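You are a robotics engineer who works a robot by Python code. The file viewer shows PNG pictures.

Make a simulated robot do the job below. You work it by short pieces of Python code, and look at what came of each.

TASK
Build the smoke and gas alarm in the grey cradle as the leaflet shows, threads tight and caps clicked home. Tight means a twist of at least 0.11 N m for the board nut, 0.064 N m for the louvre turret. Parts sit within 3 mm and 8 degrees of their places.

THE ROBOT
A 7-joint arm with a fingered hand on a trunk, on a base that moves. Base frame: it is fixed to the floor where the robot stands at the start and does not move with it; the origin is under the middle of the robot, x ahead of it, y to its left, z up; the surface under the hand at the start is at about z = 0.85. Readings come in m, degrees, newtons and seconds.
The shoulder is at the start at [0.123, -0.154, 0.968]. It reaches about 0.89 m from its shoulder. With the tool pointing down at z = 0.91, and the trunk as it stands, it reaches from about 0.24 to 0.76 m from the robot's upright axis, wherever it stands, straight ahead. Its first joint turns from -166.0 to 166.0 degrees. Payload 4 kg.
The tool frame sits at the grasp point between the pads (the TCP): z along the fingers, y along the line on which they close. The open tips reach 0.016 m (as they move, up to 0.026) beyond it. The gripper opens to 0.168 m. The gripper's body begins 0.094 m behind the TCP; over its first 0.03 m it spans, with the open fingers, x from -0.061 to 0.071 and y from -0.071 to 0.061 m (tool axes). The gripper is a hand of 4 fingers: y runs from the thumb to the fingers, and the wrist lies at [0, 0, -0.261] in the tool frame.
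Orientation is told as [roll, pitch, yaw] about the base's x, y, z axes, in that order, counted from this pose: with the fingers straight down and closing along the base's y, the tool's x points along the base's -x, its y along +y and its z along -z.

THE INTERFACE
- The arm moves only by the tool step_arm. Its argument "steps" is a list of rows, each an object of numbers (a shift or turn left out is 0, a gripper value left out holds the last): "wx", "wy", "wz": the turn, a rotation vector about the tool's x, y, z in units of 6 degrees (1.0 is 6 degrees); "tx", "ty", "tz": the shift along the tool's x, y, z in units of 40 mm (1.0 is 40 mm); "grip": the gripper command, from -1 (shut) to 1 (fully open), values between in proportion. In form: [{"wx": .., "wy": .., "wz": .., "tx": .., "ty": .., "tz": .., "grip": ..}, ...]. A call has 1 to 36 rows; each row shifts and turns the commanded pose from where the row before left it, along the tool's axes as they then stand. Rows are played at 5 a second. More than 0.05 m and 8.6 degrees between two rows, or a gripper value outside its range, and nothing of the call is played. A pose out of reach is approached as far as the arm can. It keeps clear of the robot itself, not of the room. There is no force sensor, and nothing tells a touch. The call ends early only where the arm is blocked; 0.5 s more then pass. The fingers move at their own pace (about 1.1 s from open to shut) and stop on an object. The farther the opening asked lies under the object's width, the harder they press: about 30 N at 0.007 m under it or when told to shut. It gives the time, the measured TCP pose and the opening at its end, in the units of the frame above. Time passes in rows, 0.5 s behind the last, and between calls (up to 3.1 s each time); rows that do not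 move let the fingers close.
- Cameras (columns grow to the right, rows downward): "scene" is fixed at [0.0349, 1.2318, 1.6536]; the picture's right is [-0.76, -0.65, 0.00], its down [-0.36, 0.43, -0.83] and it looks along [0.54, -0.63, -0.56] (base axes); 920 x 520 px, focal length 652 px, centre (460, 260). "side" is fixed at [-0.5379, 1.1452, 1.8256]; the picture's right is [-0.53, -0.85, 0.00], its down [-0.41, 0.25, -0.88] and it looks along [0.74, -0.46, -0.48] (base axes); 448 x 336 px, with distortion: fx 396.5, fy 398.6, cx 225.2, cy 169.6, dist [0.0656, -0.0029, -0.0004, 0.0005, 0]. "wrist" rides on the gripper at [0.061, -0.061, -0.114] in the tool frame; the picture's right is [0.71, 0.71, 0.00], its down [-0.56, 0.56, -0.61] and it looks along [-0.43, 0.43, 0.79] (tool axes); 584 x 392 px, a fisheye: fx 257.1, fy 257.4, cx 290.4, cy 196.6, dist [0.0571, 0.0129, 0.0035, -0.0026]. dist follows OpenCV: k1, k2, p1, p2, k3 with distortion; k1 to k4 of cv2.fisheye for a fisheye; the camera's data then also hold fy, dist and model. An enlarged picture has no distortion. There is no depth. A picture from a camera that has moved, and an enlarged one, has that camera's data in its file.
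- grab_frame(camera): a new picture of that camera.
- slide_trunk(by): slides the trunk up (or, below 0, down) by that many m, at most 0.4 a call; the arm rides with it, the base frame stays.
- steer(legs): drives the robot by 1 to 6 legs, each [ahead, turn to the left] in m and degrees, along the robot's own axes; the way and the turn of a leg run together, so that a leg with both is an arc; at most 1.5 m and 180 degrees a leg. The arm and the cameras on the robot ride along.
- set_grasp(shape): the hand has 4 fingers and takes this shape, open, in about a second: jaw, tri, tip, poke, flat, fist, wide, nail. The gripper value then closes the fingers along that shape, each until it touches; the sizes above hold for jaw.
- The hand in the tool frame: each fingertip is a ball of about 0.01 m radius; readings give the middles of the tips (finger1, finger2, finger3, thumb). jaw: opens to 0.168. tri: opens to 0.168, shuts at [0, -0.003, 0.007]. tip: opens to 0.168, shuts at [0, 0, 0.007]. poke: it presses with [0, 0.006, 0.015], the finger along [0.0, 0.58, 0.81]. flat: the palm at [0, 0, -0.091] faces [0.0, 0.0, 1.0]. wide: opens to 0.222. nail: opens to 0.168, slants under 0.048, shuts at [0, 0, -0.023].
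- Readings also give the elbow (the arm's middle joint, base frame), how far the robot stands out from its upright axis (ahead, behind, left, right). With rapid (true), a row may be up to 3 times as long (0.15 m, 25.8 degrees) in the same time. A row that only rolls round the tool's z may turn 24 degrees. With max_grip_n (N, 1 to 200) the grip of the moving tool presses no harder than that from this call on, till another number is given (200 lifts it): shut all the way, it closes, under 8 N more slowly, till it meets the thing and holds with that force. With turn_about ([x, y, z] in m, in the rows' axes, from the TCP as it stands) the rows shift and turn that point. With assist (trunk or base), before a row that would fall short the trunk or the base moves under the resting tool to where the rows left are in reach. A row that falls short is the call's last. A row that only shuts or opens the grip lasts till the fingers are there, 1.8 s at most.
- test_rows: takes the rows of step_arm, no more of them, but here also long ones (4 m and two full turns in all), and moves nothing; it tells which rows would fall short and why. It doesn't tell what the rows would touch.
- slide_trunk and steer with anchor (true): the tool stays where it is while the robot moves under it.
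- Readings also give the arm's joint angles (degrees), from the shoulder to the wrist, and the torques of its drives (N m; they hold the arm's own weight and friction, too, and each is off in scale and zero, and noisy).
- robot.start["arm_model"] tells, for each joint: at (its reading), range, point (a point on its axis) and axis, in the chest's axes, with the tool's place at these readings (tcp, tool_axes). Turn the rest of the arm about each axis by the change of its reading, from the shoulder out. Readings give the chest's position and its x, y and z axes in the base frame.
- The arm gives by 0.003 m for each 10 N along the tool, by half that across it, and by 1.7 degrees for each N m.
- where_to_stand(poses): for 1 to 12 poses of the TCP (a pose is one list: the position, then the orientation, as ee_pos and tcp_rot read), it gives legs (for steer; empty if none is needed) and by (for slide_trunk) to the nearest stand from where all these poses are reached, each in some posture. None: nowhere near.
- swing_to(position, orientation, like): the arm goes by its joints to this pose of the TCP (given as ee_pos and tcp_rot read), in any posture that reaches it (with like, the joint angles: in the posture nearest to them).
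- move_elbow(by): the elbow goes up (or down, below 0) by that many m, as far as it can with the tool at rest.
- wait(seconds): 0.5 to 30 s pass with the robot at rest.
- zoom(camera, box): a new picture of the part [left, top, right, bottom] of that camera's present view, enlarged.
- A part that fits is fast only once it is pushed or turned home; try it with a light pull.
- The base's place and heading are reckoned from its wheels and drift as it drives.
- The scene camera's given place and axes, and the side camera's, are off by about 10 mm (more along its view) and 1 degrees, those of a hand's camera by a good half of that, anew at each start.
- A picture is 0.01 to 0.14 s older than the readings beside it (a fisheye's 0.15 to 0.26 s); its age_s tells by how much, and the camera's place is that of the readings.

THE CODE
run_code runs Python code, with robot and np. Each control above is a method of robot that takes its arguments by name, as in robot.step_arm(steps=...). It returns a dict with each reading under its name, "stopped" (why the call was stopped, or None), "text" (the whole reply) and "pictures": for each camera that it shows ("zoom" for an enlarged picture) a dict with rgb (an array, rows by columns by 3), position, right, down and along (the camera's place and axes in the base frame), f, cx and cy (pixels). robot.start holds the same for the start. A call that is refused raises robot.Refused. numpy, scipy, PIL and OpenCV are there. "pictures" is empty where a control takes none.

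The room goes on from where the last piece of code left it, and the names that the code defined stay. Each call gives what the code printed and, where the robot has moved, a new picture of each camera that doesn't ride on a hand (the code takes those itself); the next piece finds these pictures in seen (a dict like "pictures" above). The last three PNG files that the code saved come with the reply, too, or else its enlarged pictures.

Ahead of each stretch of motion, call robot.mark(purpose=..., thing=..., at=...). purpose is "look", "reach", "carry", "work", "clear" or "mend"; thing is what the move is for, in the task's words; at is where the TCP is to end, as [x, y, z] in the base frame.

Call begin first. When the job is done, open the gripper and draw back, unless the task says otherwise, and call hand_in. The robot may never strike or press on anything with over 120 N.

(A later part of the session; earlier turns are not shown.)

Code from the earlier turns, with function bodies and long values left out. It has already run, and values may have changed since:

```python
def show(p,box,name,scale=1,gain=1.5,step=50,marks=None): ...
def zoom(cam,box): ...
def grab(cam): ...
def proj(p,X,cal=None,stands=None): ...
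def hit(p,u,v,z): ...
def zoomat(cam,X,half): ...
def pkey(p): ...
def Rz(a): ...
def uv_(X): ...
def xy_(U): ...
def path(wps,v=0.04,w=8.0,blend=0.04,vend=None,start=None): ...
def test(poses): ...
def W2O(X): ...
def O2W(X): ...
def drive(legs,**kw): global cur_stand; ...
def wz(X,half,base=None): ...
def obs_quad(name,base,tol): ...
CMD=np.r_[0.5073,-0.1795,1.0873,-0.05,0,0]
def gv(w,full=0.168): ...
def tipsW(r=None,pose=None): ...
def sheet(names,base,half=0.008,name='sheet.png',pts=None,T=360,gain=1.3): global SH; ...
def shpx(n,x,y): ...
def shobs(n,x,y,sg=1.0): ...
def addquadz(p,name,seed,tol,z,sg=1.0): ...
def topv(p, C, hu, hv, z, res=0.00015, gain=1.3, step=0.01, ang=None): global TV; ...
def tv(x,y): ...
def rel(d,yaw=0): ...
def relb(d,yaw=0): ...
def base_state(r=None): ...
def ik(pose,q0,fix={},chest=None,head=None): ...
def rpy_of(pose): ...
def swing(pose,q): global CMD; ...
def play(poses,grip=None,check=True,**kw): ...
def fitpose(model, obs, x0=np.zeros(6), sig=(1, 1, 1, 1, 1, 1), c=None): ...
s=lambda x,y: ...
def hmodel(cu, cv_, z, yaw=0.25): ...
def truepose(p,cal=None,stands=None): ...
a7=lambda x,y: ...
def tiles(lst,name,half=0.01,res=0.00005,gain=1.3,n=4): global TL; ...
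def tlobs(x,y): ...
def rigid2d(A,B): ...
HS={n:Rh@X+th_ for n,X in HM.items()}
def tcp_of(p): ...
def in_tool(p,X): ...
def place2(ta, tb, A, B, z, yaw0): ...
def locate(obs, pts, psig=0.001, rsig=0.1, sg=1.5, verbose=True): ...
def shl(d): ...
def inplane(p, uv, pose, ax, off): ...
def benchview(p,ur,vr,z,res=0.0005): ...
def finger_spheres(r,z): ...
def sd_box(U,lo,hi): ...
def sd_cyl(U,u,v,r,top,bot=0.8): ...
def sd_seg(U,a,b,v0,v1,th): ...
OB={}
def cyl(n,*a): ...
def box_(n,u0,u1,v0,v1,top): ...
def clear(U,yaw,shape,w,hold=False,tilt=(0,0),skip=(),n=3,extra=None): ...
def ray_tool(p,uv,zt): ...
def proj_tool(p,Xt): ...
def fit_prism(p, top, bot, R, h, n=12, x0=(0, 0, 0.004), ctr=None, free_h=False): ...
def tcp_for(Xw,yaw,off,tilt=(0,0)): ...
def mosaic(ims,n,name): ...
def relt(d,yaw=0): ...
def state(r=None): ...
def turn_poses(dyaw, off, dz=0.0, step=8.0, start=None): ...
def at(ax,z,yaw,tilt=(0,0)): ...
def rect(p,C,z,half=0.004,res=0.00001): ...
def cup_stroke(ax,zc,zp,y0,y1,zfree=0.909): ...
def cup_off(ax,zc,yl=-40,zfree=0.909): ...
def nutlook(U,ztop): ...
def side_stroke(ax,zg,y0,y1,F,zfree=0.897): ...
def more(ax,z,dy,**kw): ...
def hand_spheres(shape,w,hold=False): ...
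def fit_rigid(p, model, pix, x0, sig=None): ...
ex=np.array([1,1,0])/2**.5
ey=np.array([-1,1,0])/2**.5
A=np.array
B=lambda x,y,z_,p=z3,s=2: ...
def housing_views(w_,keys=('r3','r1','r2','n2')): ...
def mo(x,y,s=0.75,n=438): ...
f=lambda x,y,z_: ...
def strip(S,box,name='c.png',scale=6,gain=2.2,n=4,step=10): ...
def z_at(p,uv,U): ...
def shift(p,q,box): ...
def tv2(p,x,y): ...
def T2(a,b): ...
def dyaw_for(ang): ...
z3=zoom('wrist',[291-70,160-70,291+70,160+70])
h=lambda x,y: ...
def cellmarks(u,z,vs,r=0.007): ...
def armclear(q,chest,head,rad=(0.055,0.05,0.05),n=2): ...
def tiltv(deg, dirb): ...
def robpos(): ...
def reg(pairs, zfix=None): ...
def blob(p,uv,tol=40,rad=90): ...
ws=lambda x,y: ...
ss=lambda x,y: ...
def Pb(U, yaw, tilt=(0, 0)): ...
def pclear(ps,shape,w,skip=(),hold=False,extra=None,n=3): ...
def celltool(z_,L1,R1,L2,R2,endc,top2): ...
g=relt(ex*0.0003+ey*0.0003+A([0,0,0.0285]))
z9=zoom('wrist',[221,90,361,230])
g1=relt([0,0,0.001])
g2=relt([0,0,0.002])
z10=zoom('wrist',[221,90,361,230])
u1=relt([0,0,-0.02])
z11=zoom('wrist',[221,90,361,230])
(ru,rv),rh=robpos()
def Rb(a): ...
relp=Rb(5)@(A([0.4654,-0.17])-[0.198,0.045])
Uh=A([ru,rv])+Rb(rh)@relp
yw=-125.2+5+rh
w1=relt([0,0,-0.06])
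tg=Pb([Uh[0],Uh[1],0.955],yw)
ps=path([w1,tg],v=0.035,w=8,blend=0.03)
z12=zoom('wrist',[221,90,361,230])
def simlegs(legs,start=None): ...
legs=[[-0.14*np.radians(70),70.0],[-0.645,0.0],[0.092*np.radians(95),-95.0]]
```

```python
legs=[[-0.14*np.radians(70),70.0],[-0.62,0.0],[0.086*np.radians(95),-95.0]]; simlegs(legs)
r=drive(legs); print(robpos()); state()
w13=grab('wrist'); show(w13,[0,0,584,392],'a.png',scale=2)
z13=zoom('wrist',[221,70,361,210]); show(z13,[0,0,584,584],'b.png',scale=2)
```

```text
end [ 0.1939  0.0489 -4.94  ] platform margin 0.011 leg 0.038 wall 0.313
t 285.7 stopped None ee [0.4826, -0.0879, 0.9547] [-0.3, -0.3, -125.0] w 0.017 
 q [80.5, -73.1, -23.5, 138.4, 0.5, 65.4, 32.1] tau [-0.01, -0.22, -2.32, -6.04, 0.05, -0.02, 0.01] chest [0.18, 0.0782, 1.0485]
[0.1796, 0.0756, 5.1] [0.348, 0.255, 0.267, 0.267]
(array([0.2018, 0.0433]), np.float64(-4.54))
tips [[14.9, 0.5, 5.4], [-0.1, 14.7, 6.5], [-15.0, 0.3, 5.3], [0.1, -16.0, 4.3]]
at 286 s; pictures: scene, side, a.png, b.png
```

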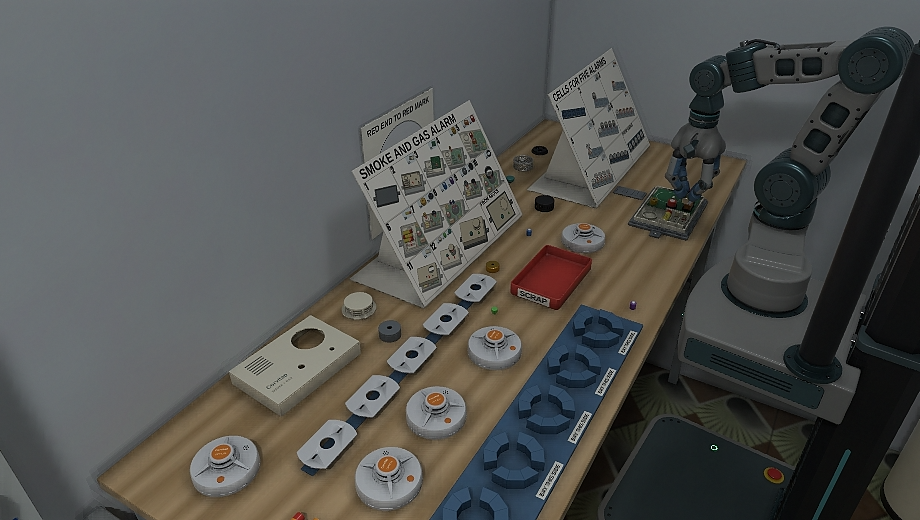

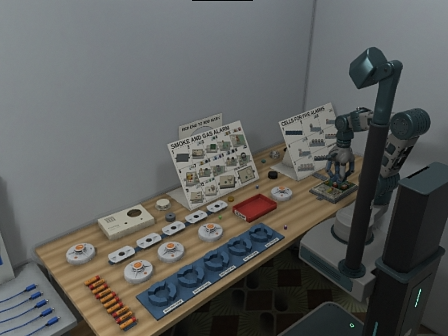

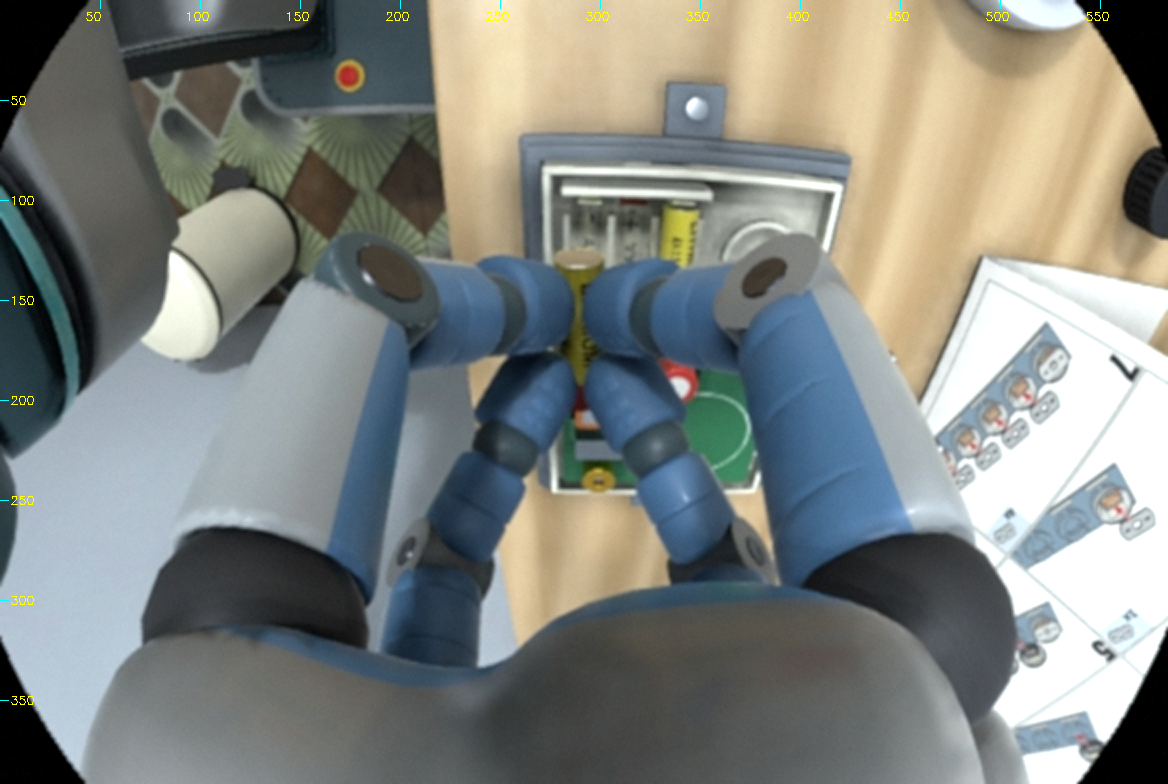

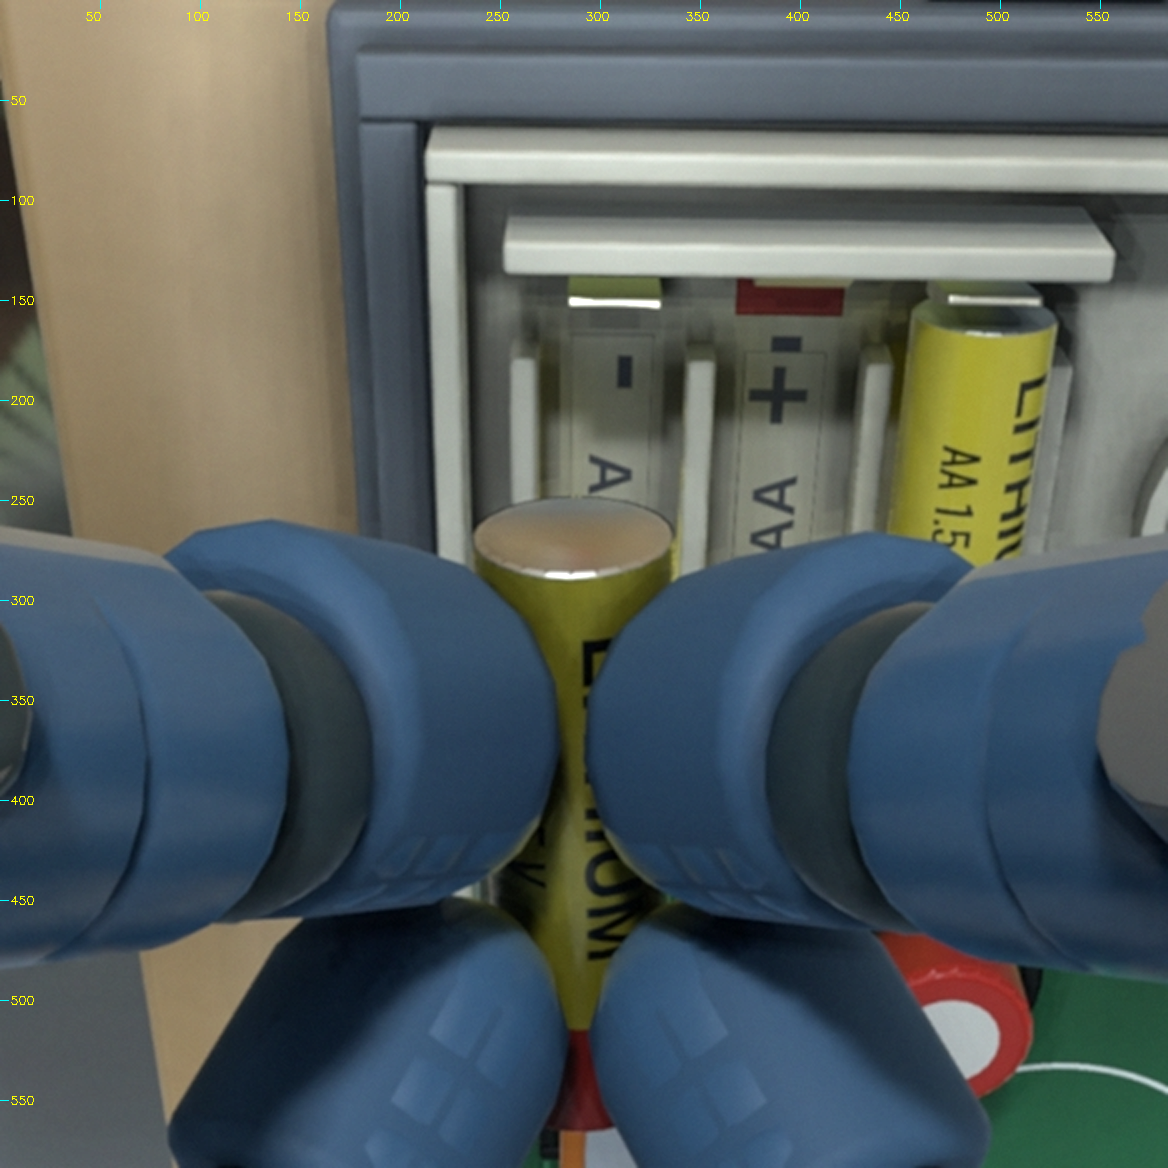

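```python
zn=zoom('wrist',[283,224,315,256]); zr=zoom('wrist',[406,77,438,109])
def dark(p,uv,rad=40,thr=None):
    g=p['rgb'].astype(float).mean(2); Y,X=np.indices(g.shape); m=((X-uv[0])**2+(Y-uv[1])**2<rad*rad); t=thr or (g[m].min()+np.median(g[m]))/2; k=m&(g<t); return A([X[k].mean(),Y[k].mean()])
mosaic([show(zn,[0,0,584,584],None,scale=1,marks=[proj(zn,HS['s2t'])]),show(zr,[0,0,584,584],None,scale=1,marks=[proj(zr,HS['hNR'])])],2,'a.png')
for n,p,z in [('pedal',(232,170),0.02),('bin foot R',(300,245),0.0),('bin foot top',(255,188),0.0),('lid',(180,305),0.3),('lid',(180,305),0.4),('lidedge',(170,250),0.3)]:
    print(n,uv_(hit(w13,p[0]/2,p[1]/2,z)).round(3))
```

```text
pedal [-0.31  -0.281  0.02 ]
bin foot R [-0.193 -0.485  0.   ]
bin foot top [-0.275 -0.334  0.   ]
lid [-0.325 -0.472  0.3  ]
lid [-0.221 -0.423  0.4  ]
lidedge [-0.295 -0.356  0.3  ]
at 286 s; pictures: a.png
```

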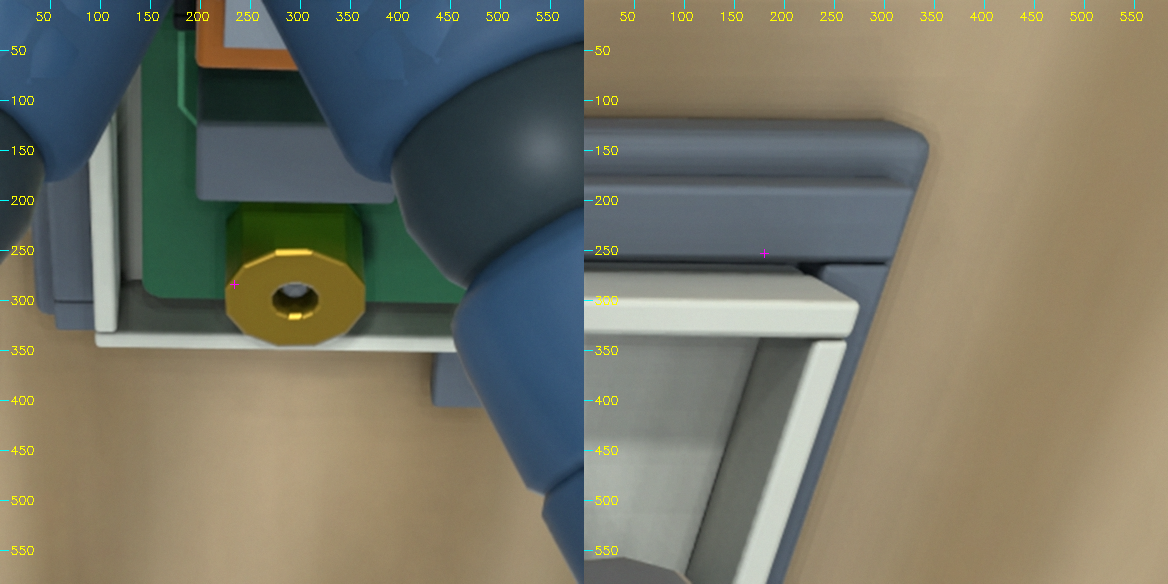

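```python
reg([(HS['s2t'],zn,A([294,290.])),(HS['hNR'],zr,A([858-584,301.])),(HS['hFR'],z13,h(426,160)),(HS['r2NL'],z13,h(843,315)),(HS['r2FL'],z13,h(736,314)),(HS['hFL'],zn,A([96,346.]))])
t,R=tcp_of(z13); print('tcp',uv_(t).round(4),'yaw dir',uv_(R@ey).round(4))
def celltool2(z_,L1,R1,endc,top2,band,zs=(0.012,0.013,0.014,0.015)):
    for zt in zs:
        a,b=[ray_tool(z_,h(*p),zt) for p in (L1,R1)]; e=ray_tool(z_,h(*endc),zt); f=ray_tool(z_,h(*top2),zt-0.007); g=ray_tool(z_,h(*band),zt-0.007)
        print(zt,'width',round((b-a)@ex*1000,2),'lat',round((a+b)@ex*500,2),round(f@ex*1000,2),'along',round(e@ey*1000,2),round(g@ey*1000,2),round(f@ey*1000,2))
celltool2(z11,(464,372),(673,372),(569,356),(580,964),(579,861))
print('C1'); celltool2(z3,(469,382),(678,382),(574,369),(572,982),(572,877))
for n,px,z in [('spr near L',h(569,303),0.880),('spr near R',h(661,304),0.880)]: print(n,uv_(hit(z13,*px,z)).round(4))
```

```text
stand [ 1.  -6.8] 1.1 res [ 0.1  0.9  2.2  0.  -1.2 -1.4 -0.4  0.6 -0.6  0.5 -0.3  1.9]
[]
(array([0.1888, 0.0407]), np.float64(-3.6))
tcp [ 0.4629 -0.1655  0.953 ] yaw dir [ 0.0208 -0.9997  0.0026]
0.012 width 13.89 lat -0.61 0.04 along -24.68 11.78 21.76
0.013 width 14.0 lat -0.62 0.04 along -24.26 12.53 22.59
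0.014 width 14.11 lat -0.62 0.03 along -23.85 13.27 23.42
0.015 width 14.22 lat -0.63 0.03 along -23.43 14.02 24.25
C1
0.012 width 13.94 lat -0.28 -0.59 along -23.78 13.28 23.58
0.013 width 14.05 lat -0.28 -0.6 along -23.35 14.04 24.43
0.014 width 14.16 lat -0.29 -0.61 along -22.93 14.8 25.28
0.015 width 14.27 lat -0.29 -0.61 along -22.5 15.56 26.12
spr near L [ 0.4612 -0.1443  0.88  ]
spr near R [ 0.4698 -0.1442  0.88  ]
at 286 s; pictures: none, as the robot has not moved
```

```python
t,R=tcp_of(z13); dU=A([0.4658,-0.1703,0.9085])-uv_(t); print(dU)
tg=relb(dU,-2.0); tg[4:6]=0; robot.mark(purpose='carry',thing='yellow cell',at=[float(x) for x in relb(dU+[0,0,-0.023])[:3]])
r=play(path([tg],v=0.014)); state()
z14=zoom('wrist',[221,90,361,230]); show(z14,[0,0,584,584],'a.png',scale=2)
w14=grab('wrist'); zn=wz(HS['s2t'],0.012,w14); show(zn,[0,0,584,584],'b.png',scale=1,marks=[proj(zn,HS['s2t'])])
```

```text
[ 0.00291167 -0.0047663  -0.04452914]
t 286.9 stopped None ee [0.4853, -0.0918, 0.9096] [0.3, -0.1, -127.2] w 0.017 
 q [89.1, -82.1, -12.5, 138.9, 0.5, 53.5, 34.7] tau [0.02, -0.49, -4.79, -5.31, 0.06, -0.08, 0.04] chest [0.18, 0.0783, 1.0482]
 meas-cmd mm [-0.9  0.4 -0.6] deg [-0.2  -0.26 -0.18]
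tips [[14.9, 0.5, 5.4], [-0.1, 14.7, 6.5], [-15.0, 0.3, 5.3], [0.1, -16.0, 4.3]]
at 287 s; pictures: scene, side, a.png, b.png
```

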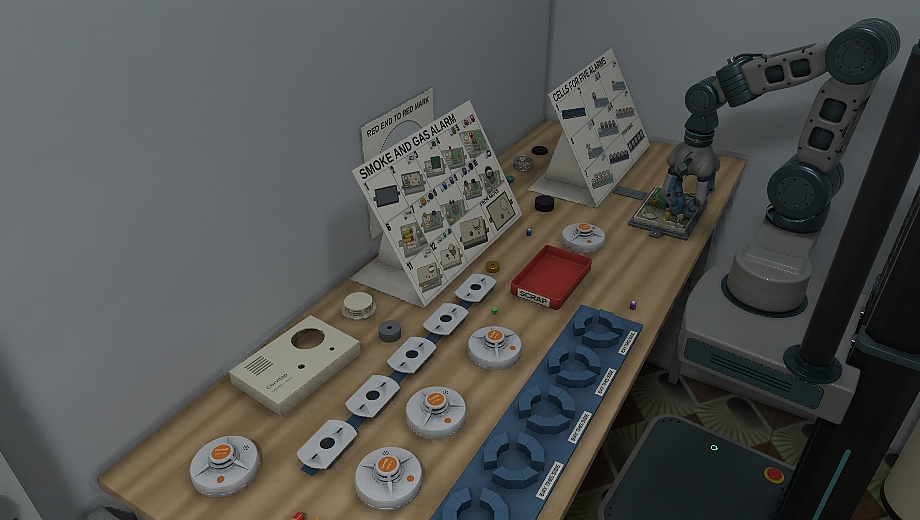

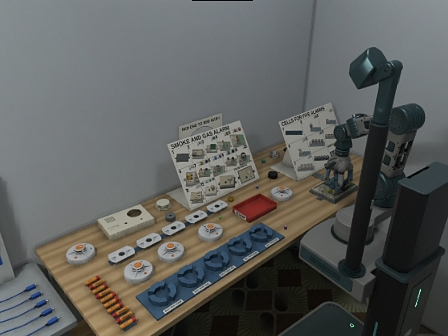

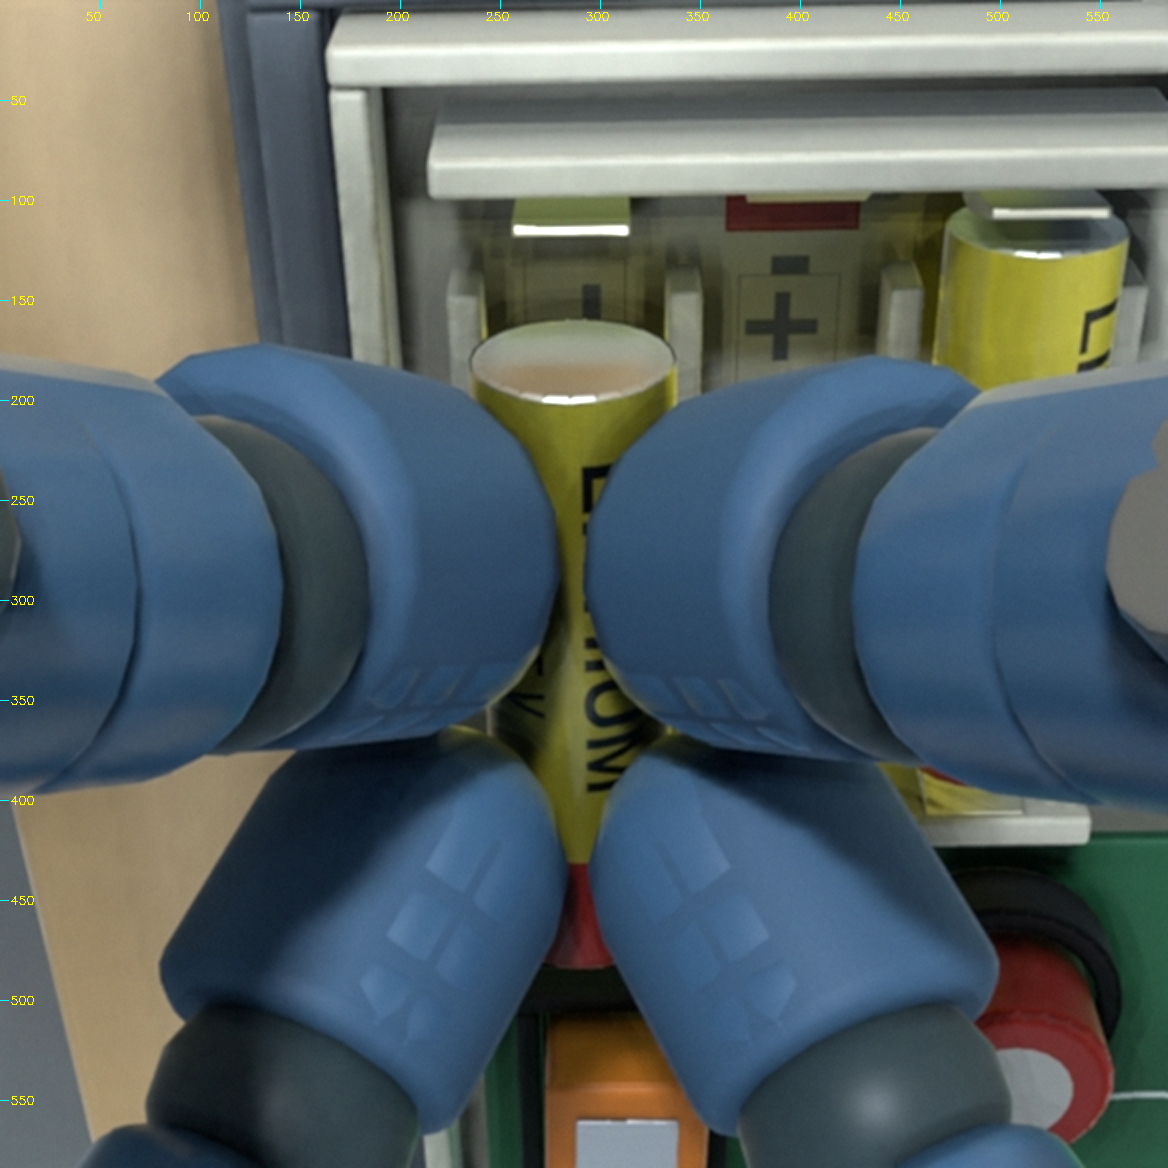

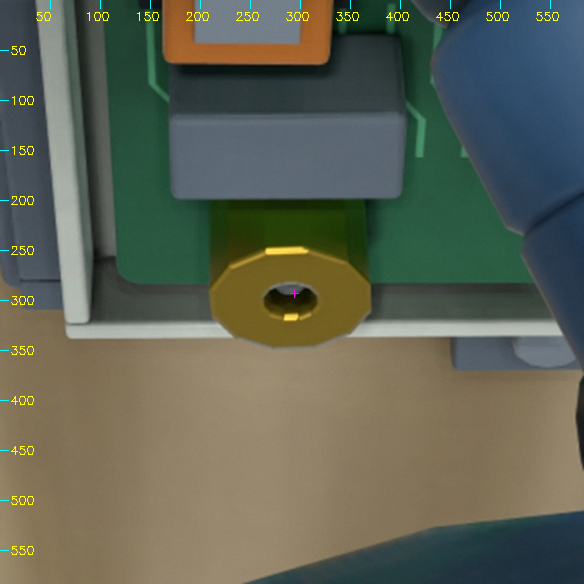

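```python
locate([('r2NL',z14,h(859,229)),('r2FL',z14,h(726,231)),('s2t',zn,A([290,288.]))],HS)
t,R=tcp_of(z14); print('tcp',uv_(t).round(4),'cmd',uv_(O2W(CMD[:3])).round(4))
for n,px,z in [('spr near L',h(513,231),0.880),('spr near R',h(629,230),0.880)]: print(n,uv_(hit(z14,*px,z)).round(4))
c=ray_tool(z14,h(574,362),0.0135); print('cell - end',c.round(4),uv_(t+R@c).round(4), 'dir',uv_(R@ey).round(4))
c=ray_tool(z14,h(580,967),0.0065); print('cell + shoulder',c.round(4),uv_(t+R@c).round(4))
```

```text
cam shift (uvz mm) [-0.3   0.78  0.93] [-0.04  0.09 -0.16] res px [-0.8, -0.6, -2.0, -0.3, 1.8, 0.6]
tcp [ 0.4658 -0.1705  0.9111] cmd [ 0.4665 -0.1715  0.9102]
spr near L [ 0.4614 -0.1443  0.88  ]
spr near R [ 0.4699 -0.1443  0.88  ]
cell - end [ 0.0165 -0.0169  0.0135] [ 0.4658 -0.147   0.8974] dir [-0.0112 -0.9999  0.0075]
cell + shoulder [-0.0165  0.0165  0.0065] [ 0.4656 -0.1938  0.9047]
at 287 s; pictures: none, as the robot has not moved
```

```python
a=relb([0,0.0007,-0.015]); b=relb([0,0.0002,-0.0225]); robot.mark(purpose='work',thing='yellow cell',at=[float(x) for x in b[:3]])
ps=path([a],v=0.005,vend=[.6])+path([b],v=0.002,start=a)[1:]
r=play(ps); state()
z15=zoom('wrist',[221,90,361,230]); show(z15,[0,0,584,584],'a.png',scale=2)
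s5=zoomat('scene',xy_([0.48,-0.17,0.88]),0.03); show(s5,[200,50,720,450],'b.png',scale=2,gain=1.3)
```

```text
t 289.1 stopped None ee [0.4851, -0.0911, 0.8881] [0.4, -0.1, -127.1] w 0.017 
 q [88.6, -81.6, -10.0, 141.7, 0.5, 48.2, 34.7] tau [-0.29, 0.27, -3.61, -3.84, 0.09, 0.06, -0.01] chest [0.1797, 0.0783, 1.0482]
 meas-cmd mm [-1.1  0.9  0.4] deg [-0.1  -0.32 -0.26]
tips [[14.9, 0.5, 5.4], [-0.1, 14.7, 6.5], [-15.0, 0.3, 5.3], [0.1, -16.0, 4.3]]
at 289 s; pictures: scene, side, a.png, b.png
```

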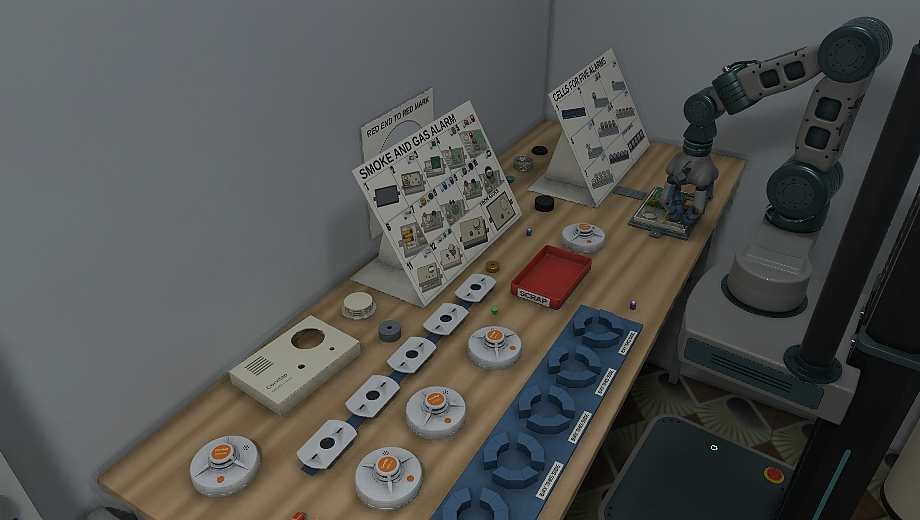

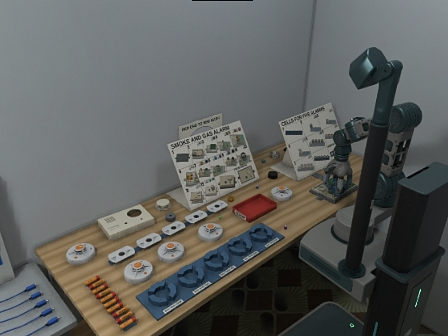

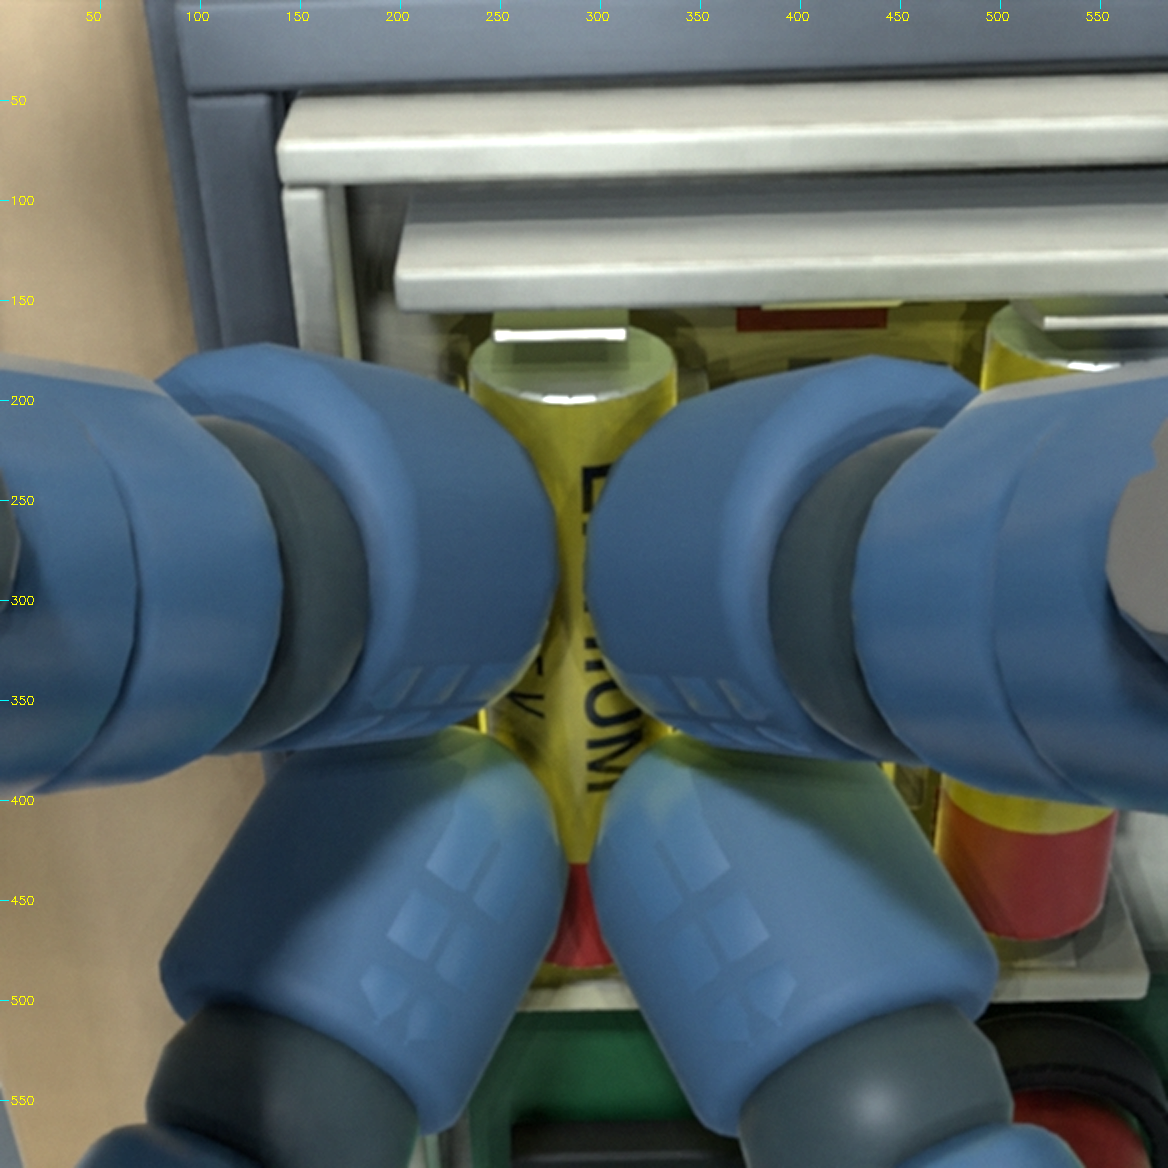

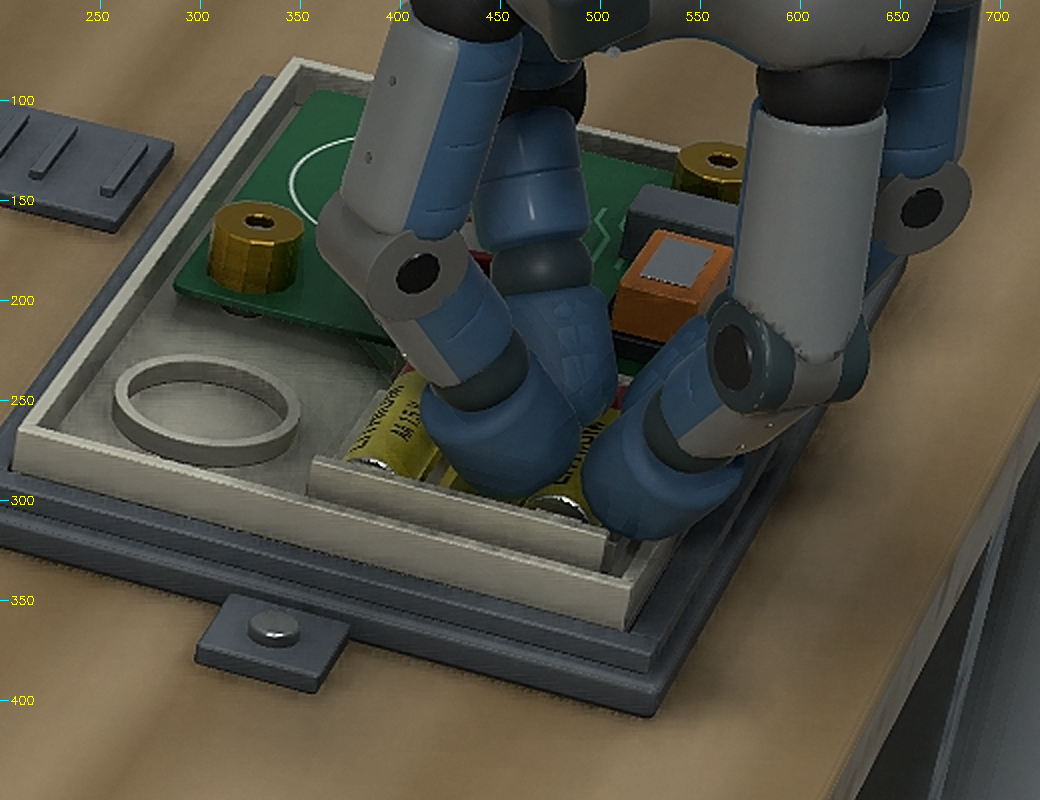

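```python
b=relb([0,0,-0.004]); robot.mark(purpose='work',thing='yellow cell',at=[float(x) for x in b[:3]])
r=play(path([b],v=0.002)); state()
z16=zoom('wrist',[221,90,361,230]); show(z16,[0,0,584,584],'a.png',scale=2)
s6=zoomat('scene',xy_([0.48,-0.17,0.88]),0.03); show(s6,[200,50,720,450],'b.png',scale=2,gain=1.3)
```

```text
t 289.9 stopped None ee [0.4851, -0.0921, 0.8876] [0.3, -0.3, -127.1] w 0.0173 
 q [88.4, -81.5, -9.8, 141.7, 0.6, 48.0, 34.6] tau [-0.27, 0.23, -1.95, -2.63, 0.0, -0.17, 0.05] chest [0.1786, 0.0793, 1.0481]
 meas-cmd mm [-1.1 -0.1  3.9] deg [-0.1  -0.42 -0.06]
tips [[14.9, 0.5, 5.4], [-0.1, 14.7, 6.5], [-15.0, 0.3, 5.3], [0.1, -16.0, 4.3]]
at 290 s; pictures: scene, side, a.png, b.png
```

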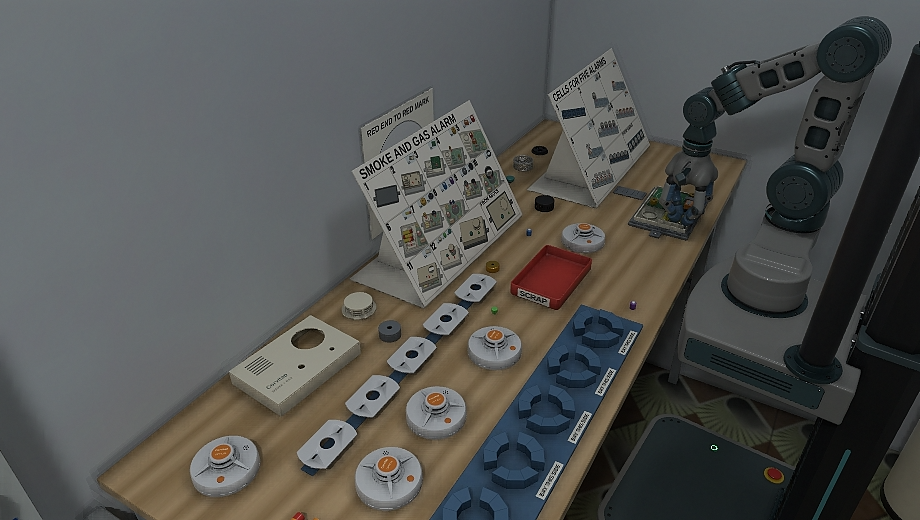

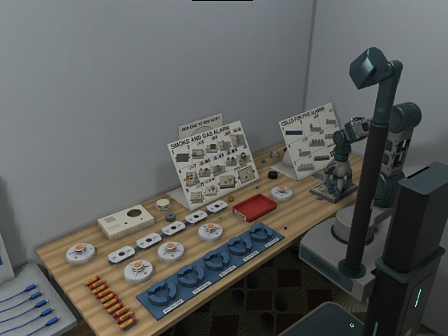

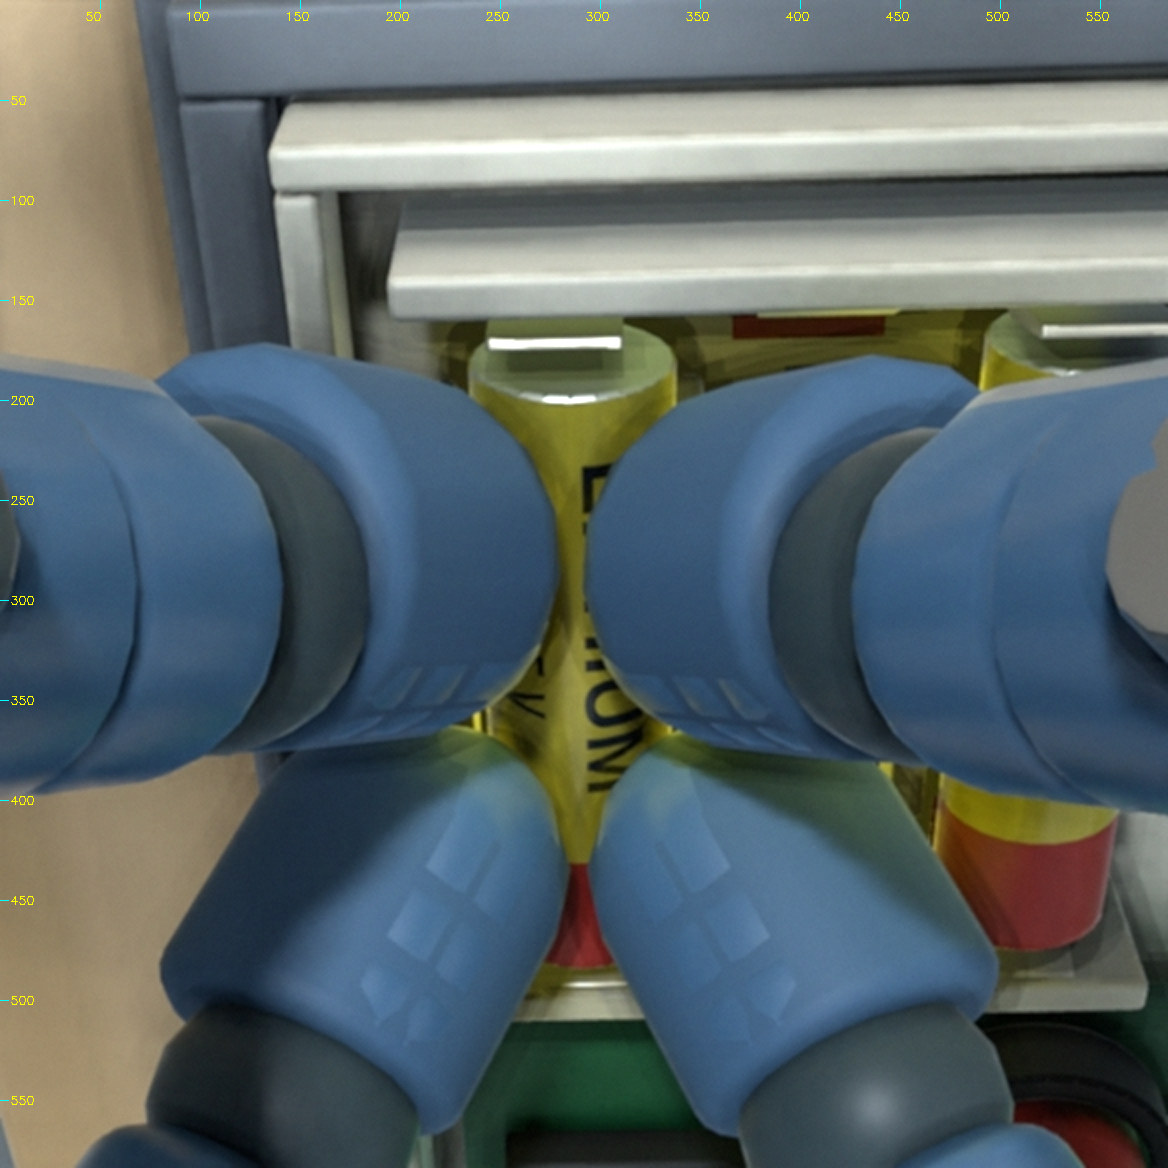

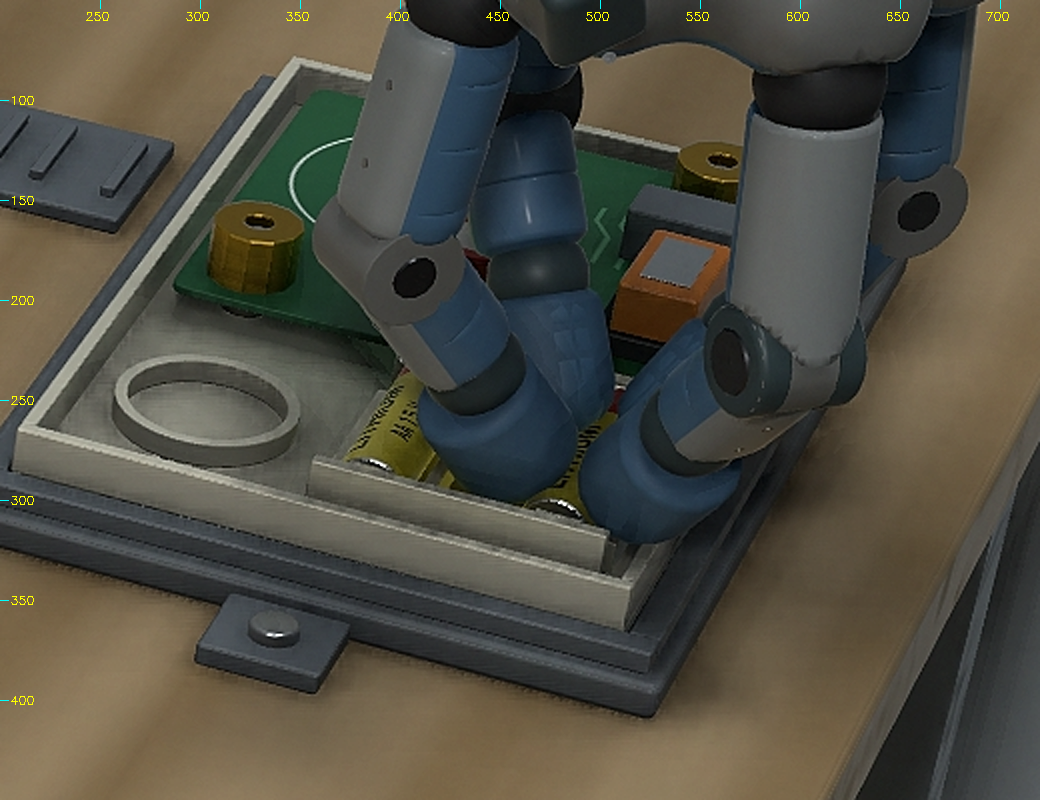

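```python
print(CMD[2])
p1=relb([0,0,0.004]); p2=relb([0,0,0.006]); p3=relb([0,0,0.012]); p4=relb([0,0,0.0165])
robot.mark(purpose='clear',thing='yellow cell',at=[float(x) for x in p4[:3]])
r=play([p1,p1,p2,p3,p4,p4],grip=[gv(0.027)]*5+[gv(0.004)],max_grip_n=200); state()
z17=zoom('wrist',[221,90,361,230])
b=relb([0,0,-0.0105]); robot.mark(purpose='work',thing='yellow cell',at=[float(x) for x in b[:3]])
r=play(path([b],v=0.003)); state()
z18=zoom('wrist',[221,90,361,230]); mosaic([show(z17,[0,0,584,584],None,scale=1.5),show(z18,[0,0,584,584],None,scale=1.5)],2,'a.png')
s6=zoomat('scene',xy_([0.48,-0.17,0.88]),0.03); show(s6,[200,50,720,450],'b.png',scale=2,gain=1.3)
```

```text
0.8836708622329044
t 292.6 stopped None ee [0.4848, -0.0929, 0.8996] [0.3, -0.1, -127.2] w 0.0036 
 q [88.5, -81.5, -11.8, 140.6, 0.5, 51.1, 34.7] tau [0.36, -0.1, -4.52, -5.24, -0.03, -0.01, -0.03] chest [0.1791, 0.079, 1.0479]
 meas-cmd mm [-1.4 -0.9 -0.6] deg [-0.2  -0.26 -0.18]
tips [[13.6, -0.3, 6.0], [-0.5, 11.5, 7.0], [-12.7, 0.1, 7.4], [0.4, -11.6, 6.9]]
t 294.3 stopped None ee [0.485, -0.0921, 0.893] [0.4, 0.0, -127.1] w 0.0047 
 q [88.3, -81.1, -10.7, 141.5, 0.3, 49.0, 34.5] tau [0.37, -0.17, -2.63, -2.92, -0.08, -0.14, 0.01] chest [0.1787, 0.0792, 1.048]
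 meas-cmd mm [-1.2 -0.1  3.3] deg [-0.1  -0.24 -0.32]
tips [[12.0, 0.3, 6.2], [-0.2, 13.3, 7.2], [-12.7, 0.7, 7.5], [0.4, -11.6, 6.9]]
at 294 s; pictures: scene, side, a.png, b.png
```

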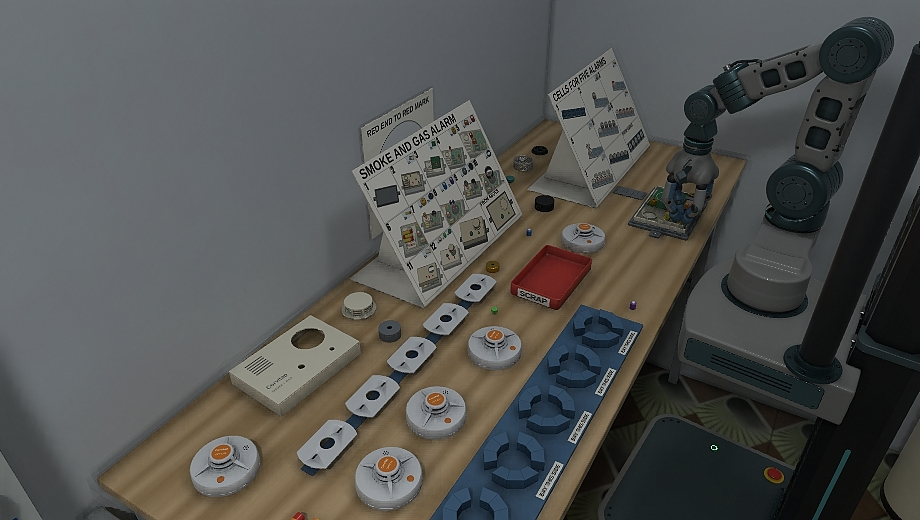

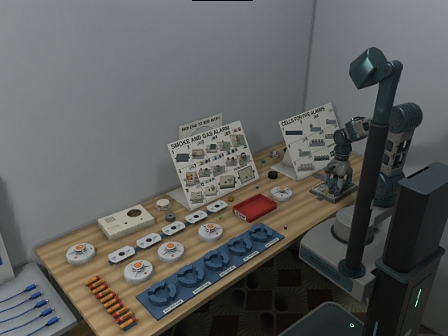

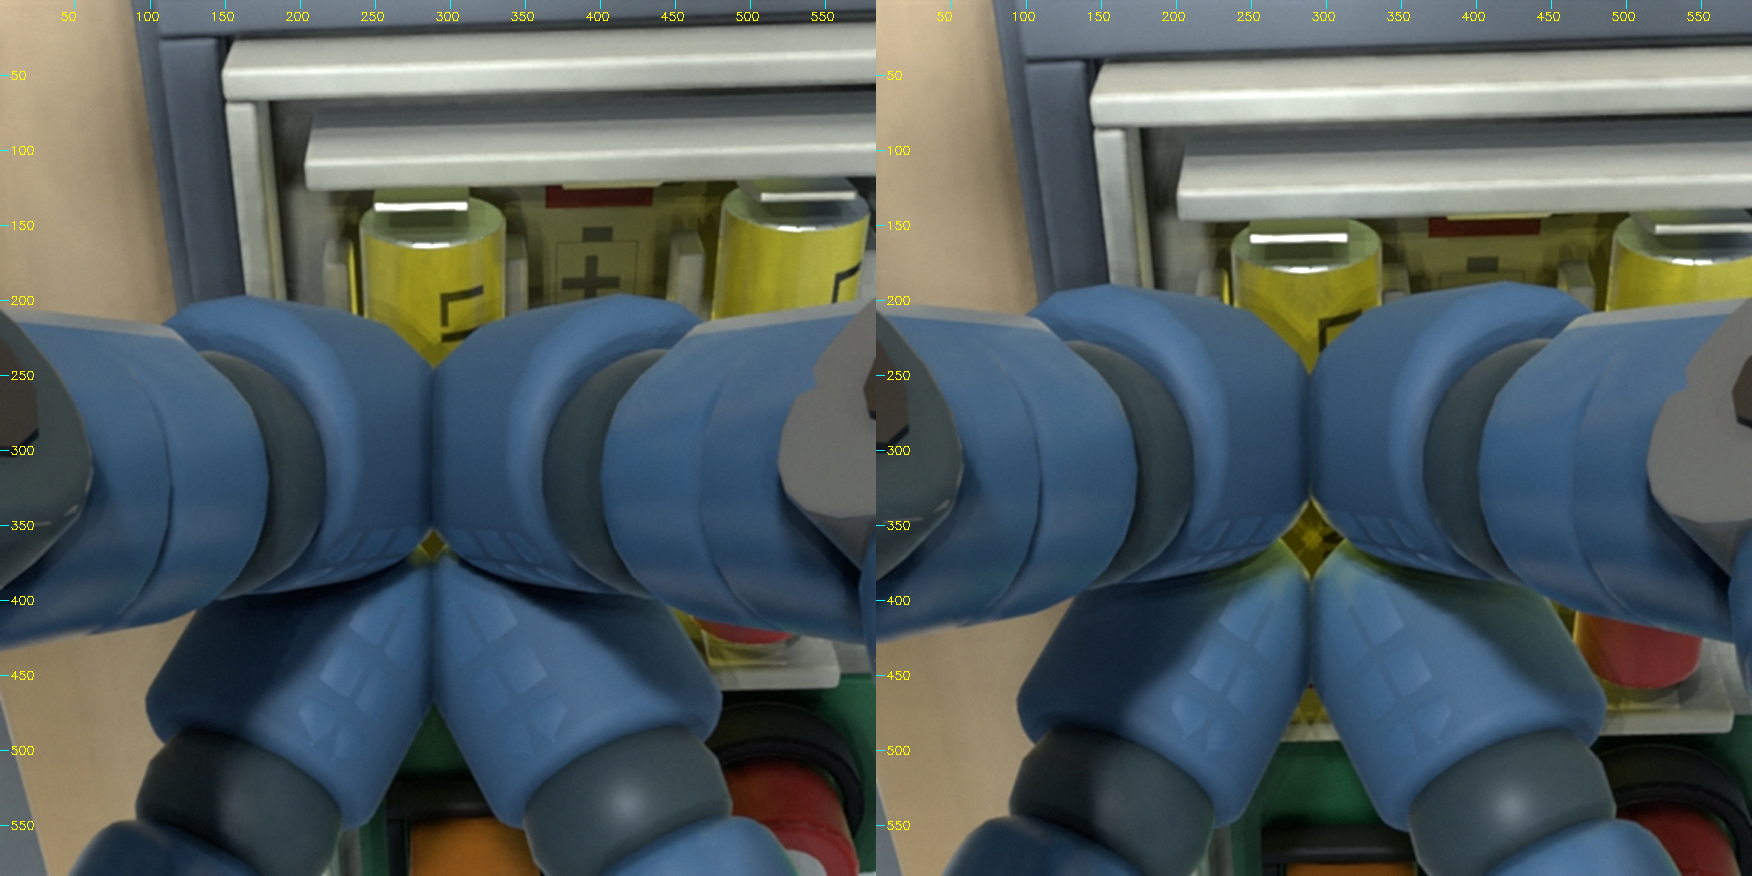

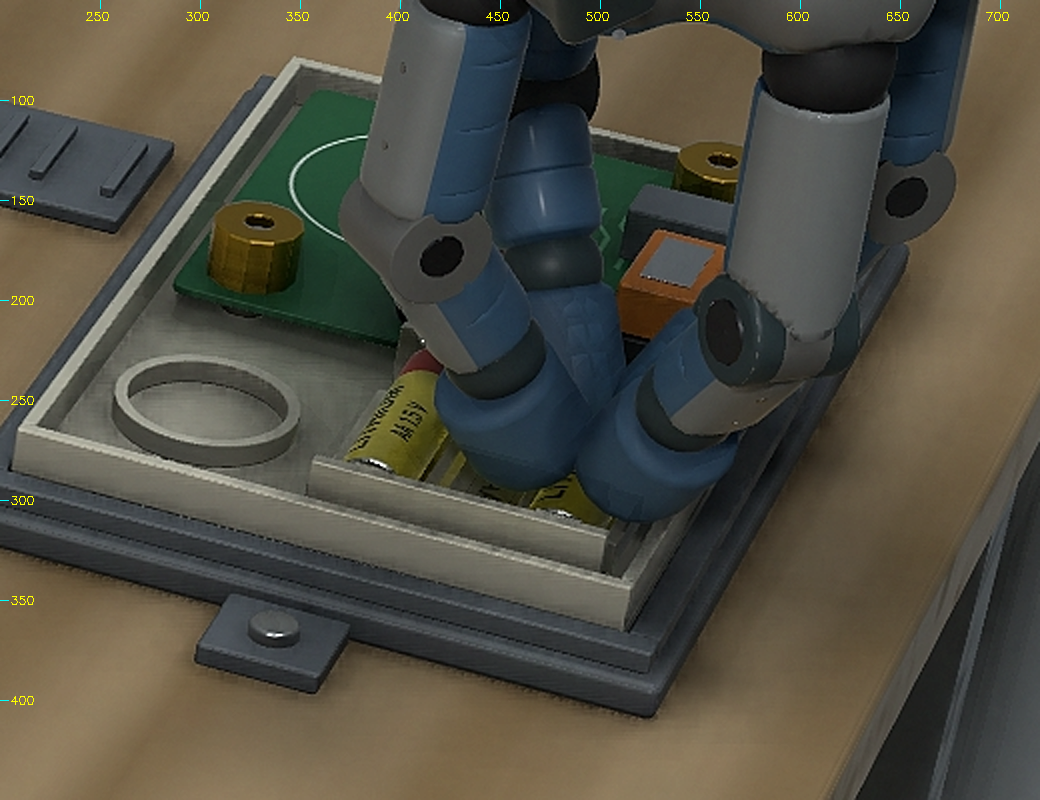

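```python
OB['C2s']=lambda U:sd_box(U,[0.4583,-0.1955,0.8],[0.4726,-0.1465,0.8795])
print(robpos())
yw=-63.2
wp=[relb([0,0,0.045]),Pb([0.62,-0.10,0.95],-95),Pb([0.76,-0.078,0.94],yw),Pb([0.88,-0.105,0.92],yw),Pb([0.9265,-0.1125,0.905],yw)]
ps=path(wp,v=0.032,w=8,blend=0.04); print(len(ps),pclear(ps[3:],'jaw',0.036,n=6))
r=test(ps+path([Pb([0.9265,-0.1095,0.872],yw)],start=ps[-1],v=0.015))
ch,hd=base_state()
for Q in ps[12::2]+[Pb([0.9265,-0.1095,0.872],yw)]:
    o=[]
    for j1 in (15,25,35,45):
        q,e=ik(Q,A([j1,-30,60,30,0,80,0.]),fix={0:j1},chest=ch,head=hd)
        if e<0.5: o.append((j1,q[3:5].round(0).tolist(),armclear(q,ch,hd,n=1)))
    print(uv_(O2W(Q[:3])).round(3),o)
```

```text
(array([0.1888, 0.0407]), np.float64(-3.6))
18 [(-7.5, 'L1', 'f13', 12), (8.5, 'L2', 'f33', 7), (22.3, 'C3', 'th9', 14), (28.6, 'back', 'f23', 14), (38.0, 'lab', 'th9', 10), (38.8, 'teal', 'f38', 14)]
every row is in reach
fingertips at the last pose, as now bent (base frame): [[0.926, 0.049, 0.865], [0.943, 0.044, 0.865], [0.936, 0.027, 0.865], [0.92, 0.033, 0.865]]
[ 0.803 -0.088  0.933] [(15, [93.0, -0.0], [(60, 'L2', 'w5')]), (25, [91.0, -0.0], [(60, 'L2', 'w5')]), (35, [86.0, -0.0], [(60, 'L2', 'w5')]), (45, [80.0, -0.0], [(60, 'L2', 'w5')])]
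[ 0.864 -0.101  0.922] [(15, [72.0, -0.0], [(53, 'L2', 'w5')]), (25, [69.0, -0.0], [(52, 'L2', 'w5')]), (35, [63.0, -0.0], [(51, 'L2', 'w5')]), (45, [52.0, -0.0], [(48, 'L2', 'w5')])]
[ 0.916 -0.111  0.908] [(15, [46.0, -0.0], [(41, 'L2', 'fore')]), (25, [40.0, -0.0], [(34, 'L2', 'fore')]), (35, [15.0, 0.0], [(19, 'L2', 'fore')])]
[ 0.926 -0.109  0.872] [(15, [43.0, -0.0], [(26, 'L2', 'fore')]), (25, [36.0, -0.0], [(19, 'L2', 'fore')])]
at 294 s; pictures: scene, side
```

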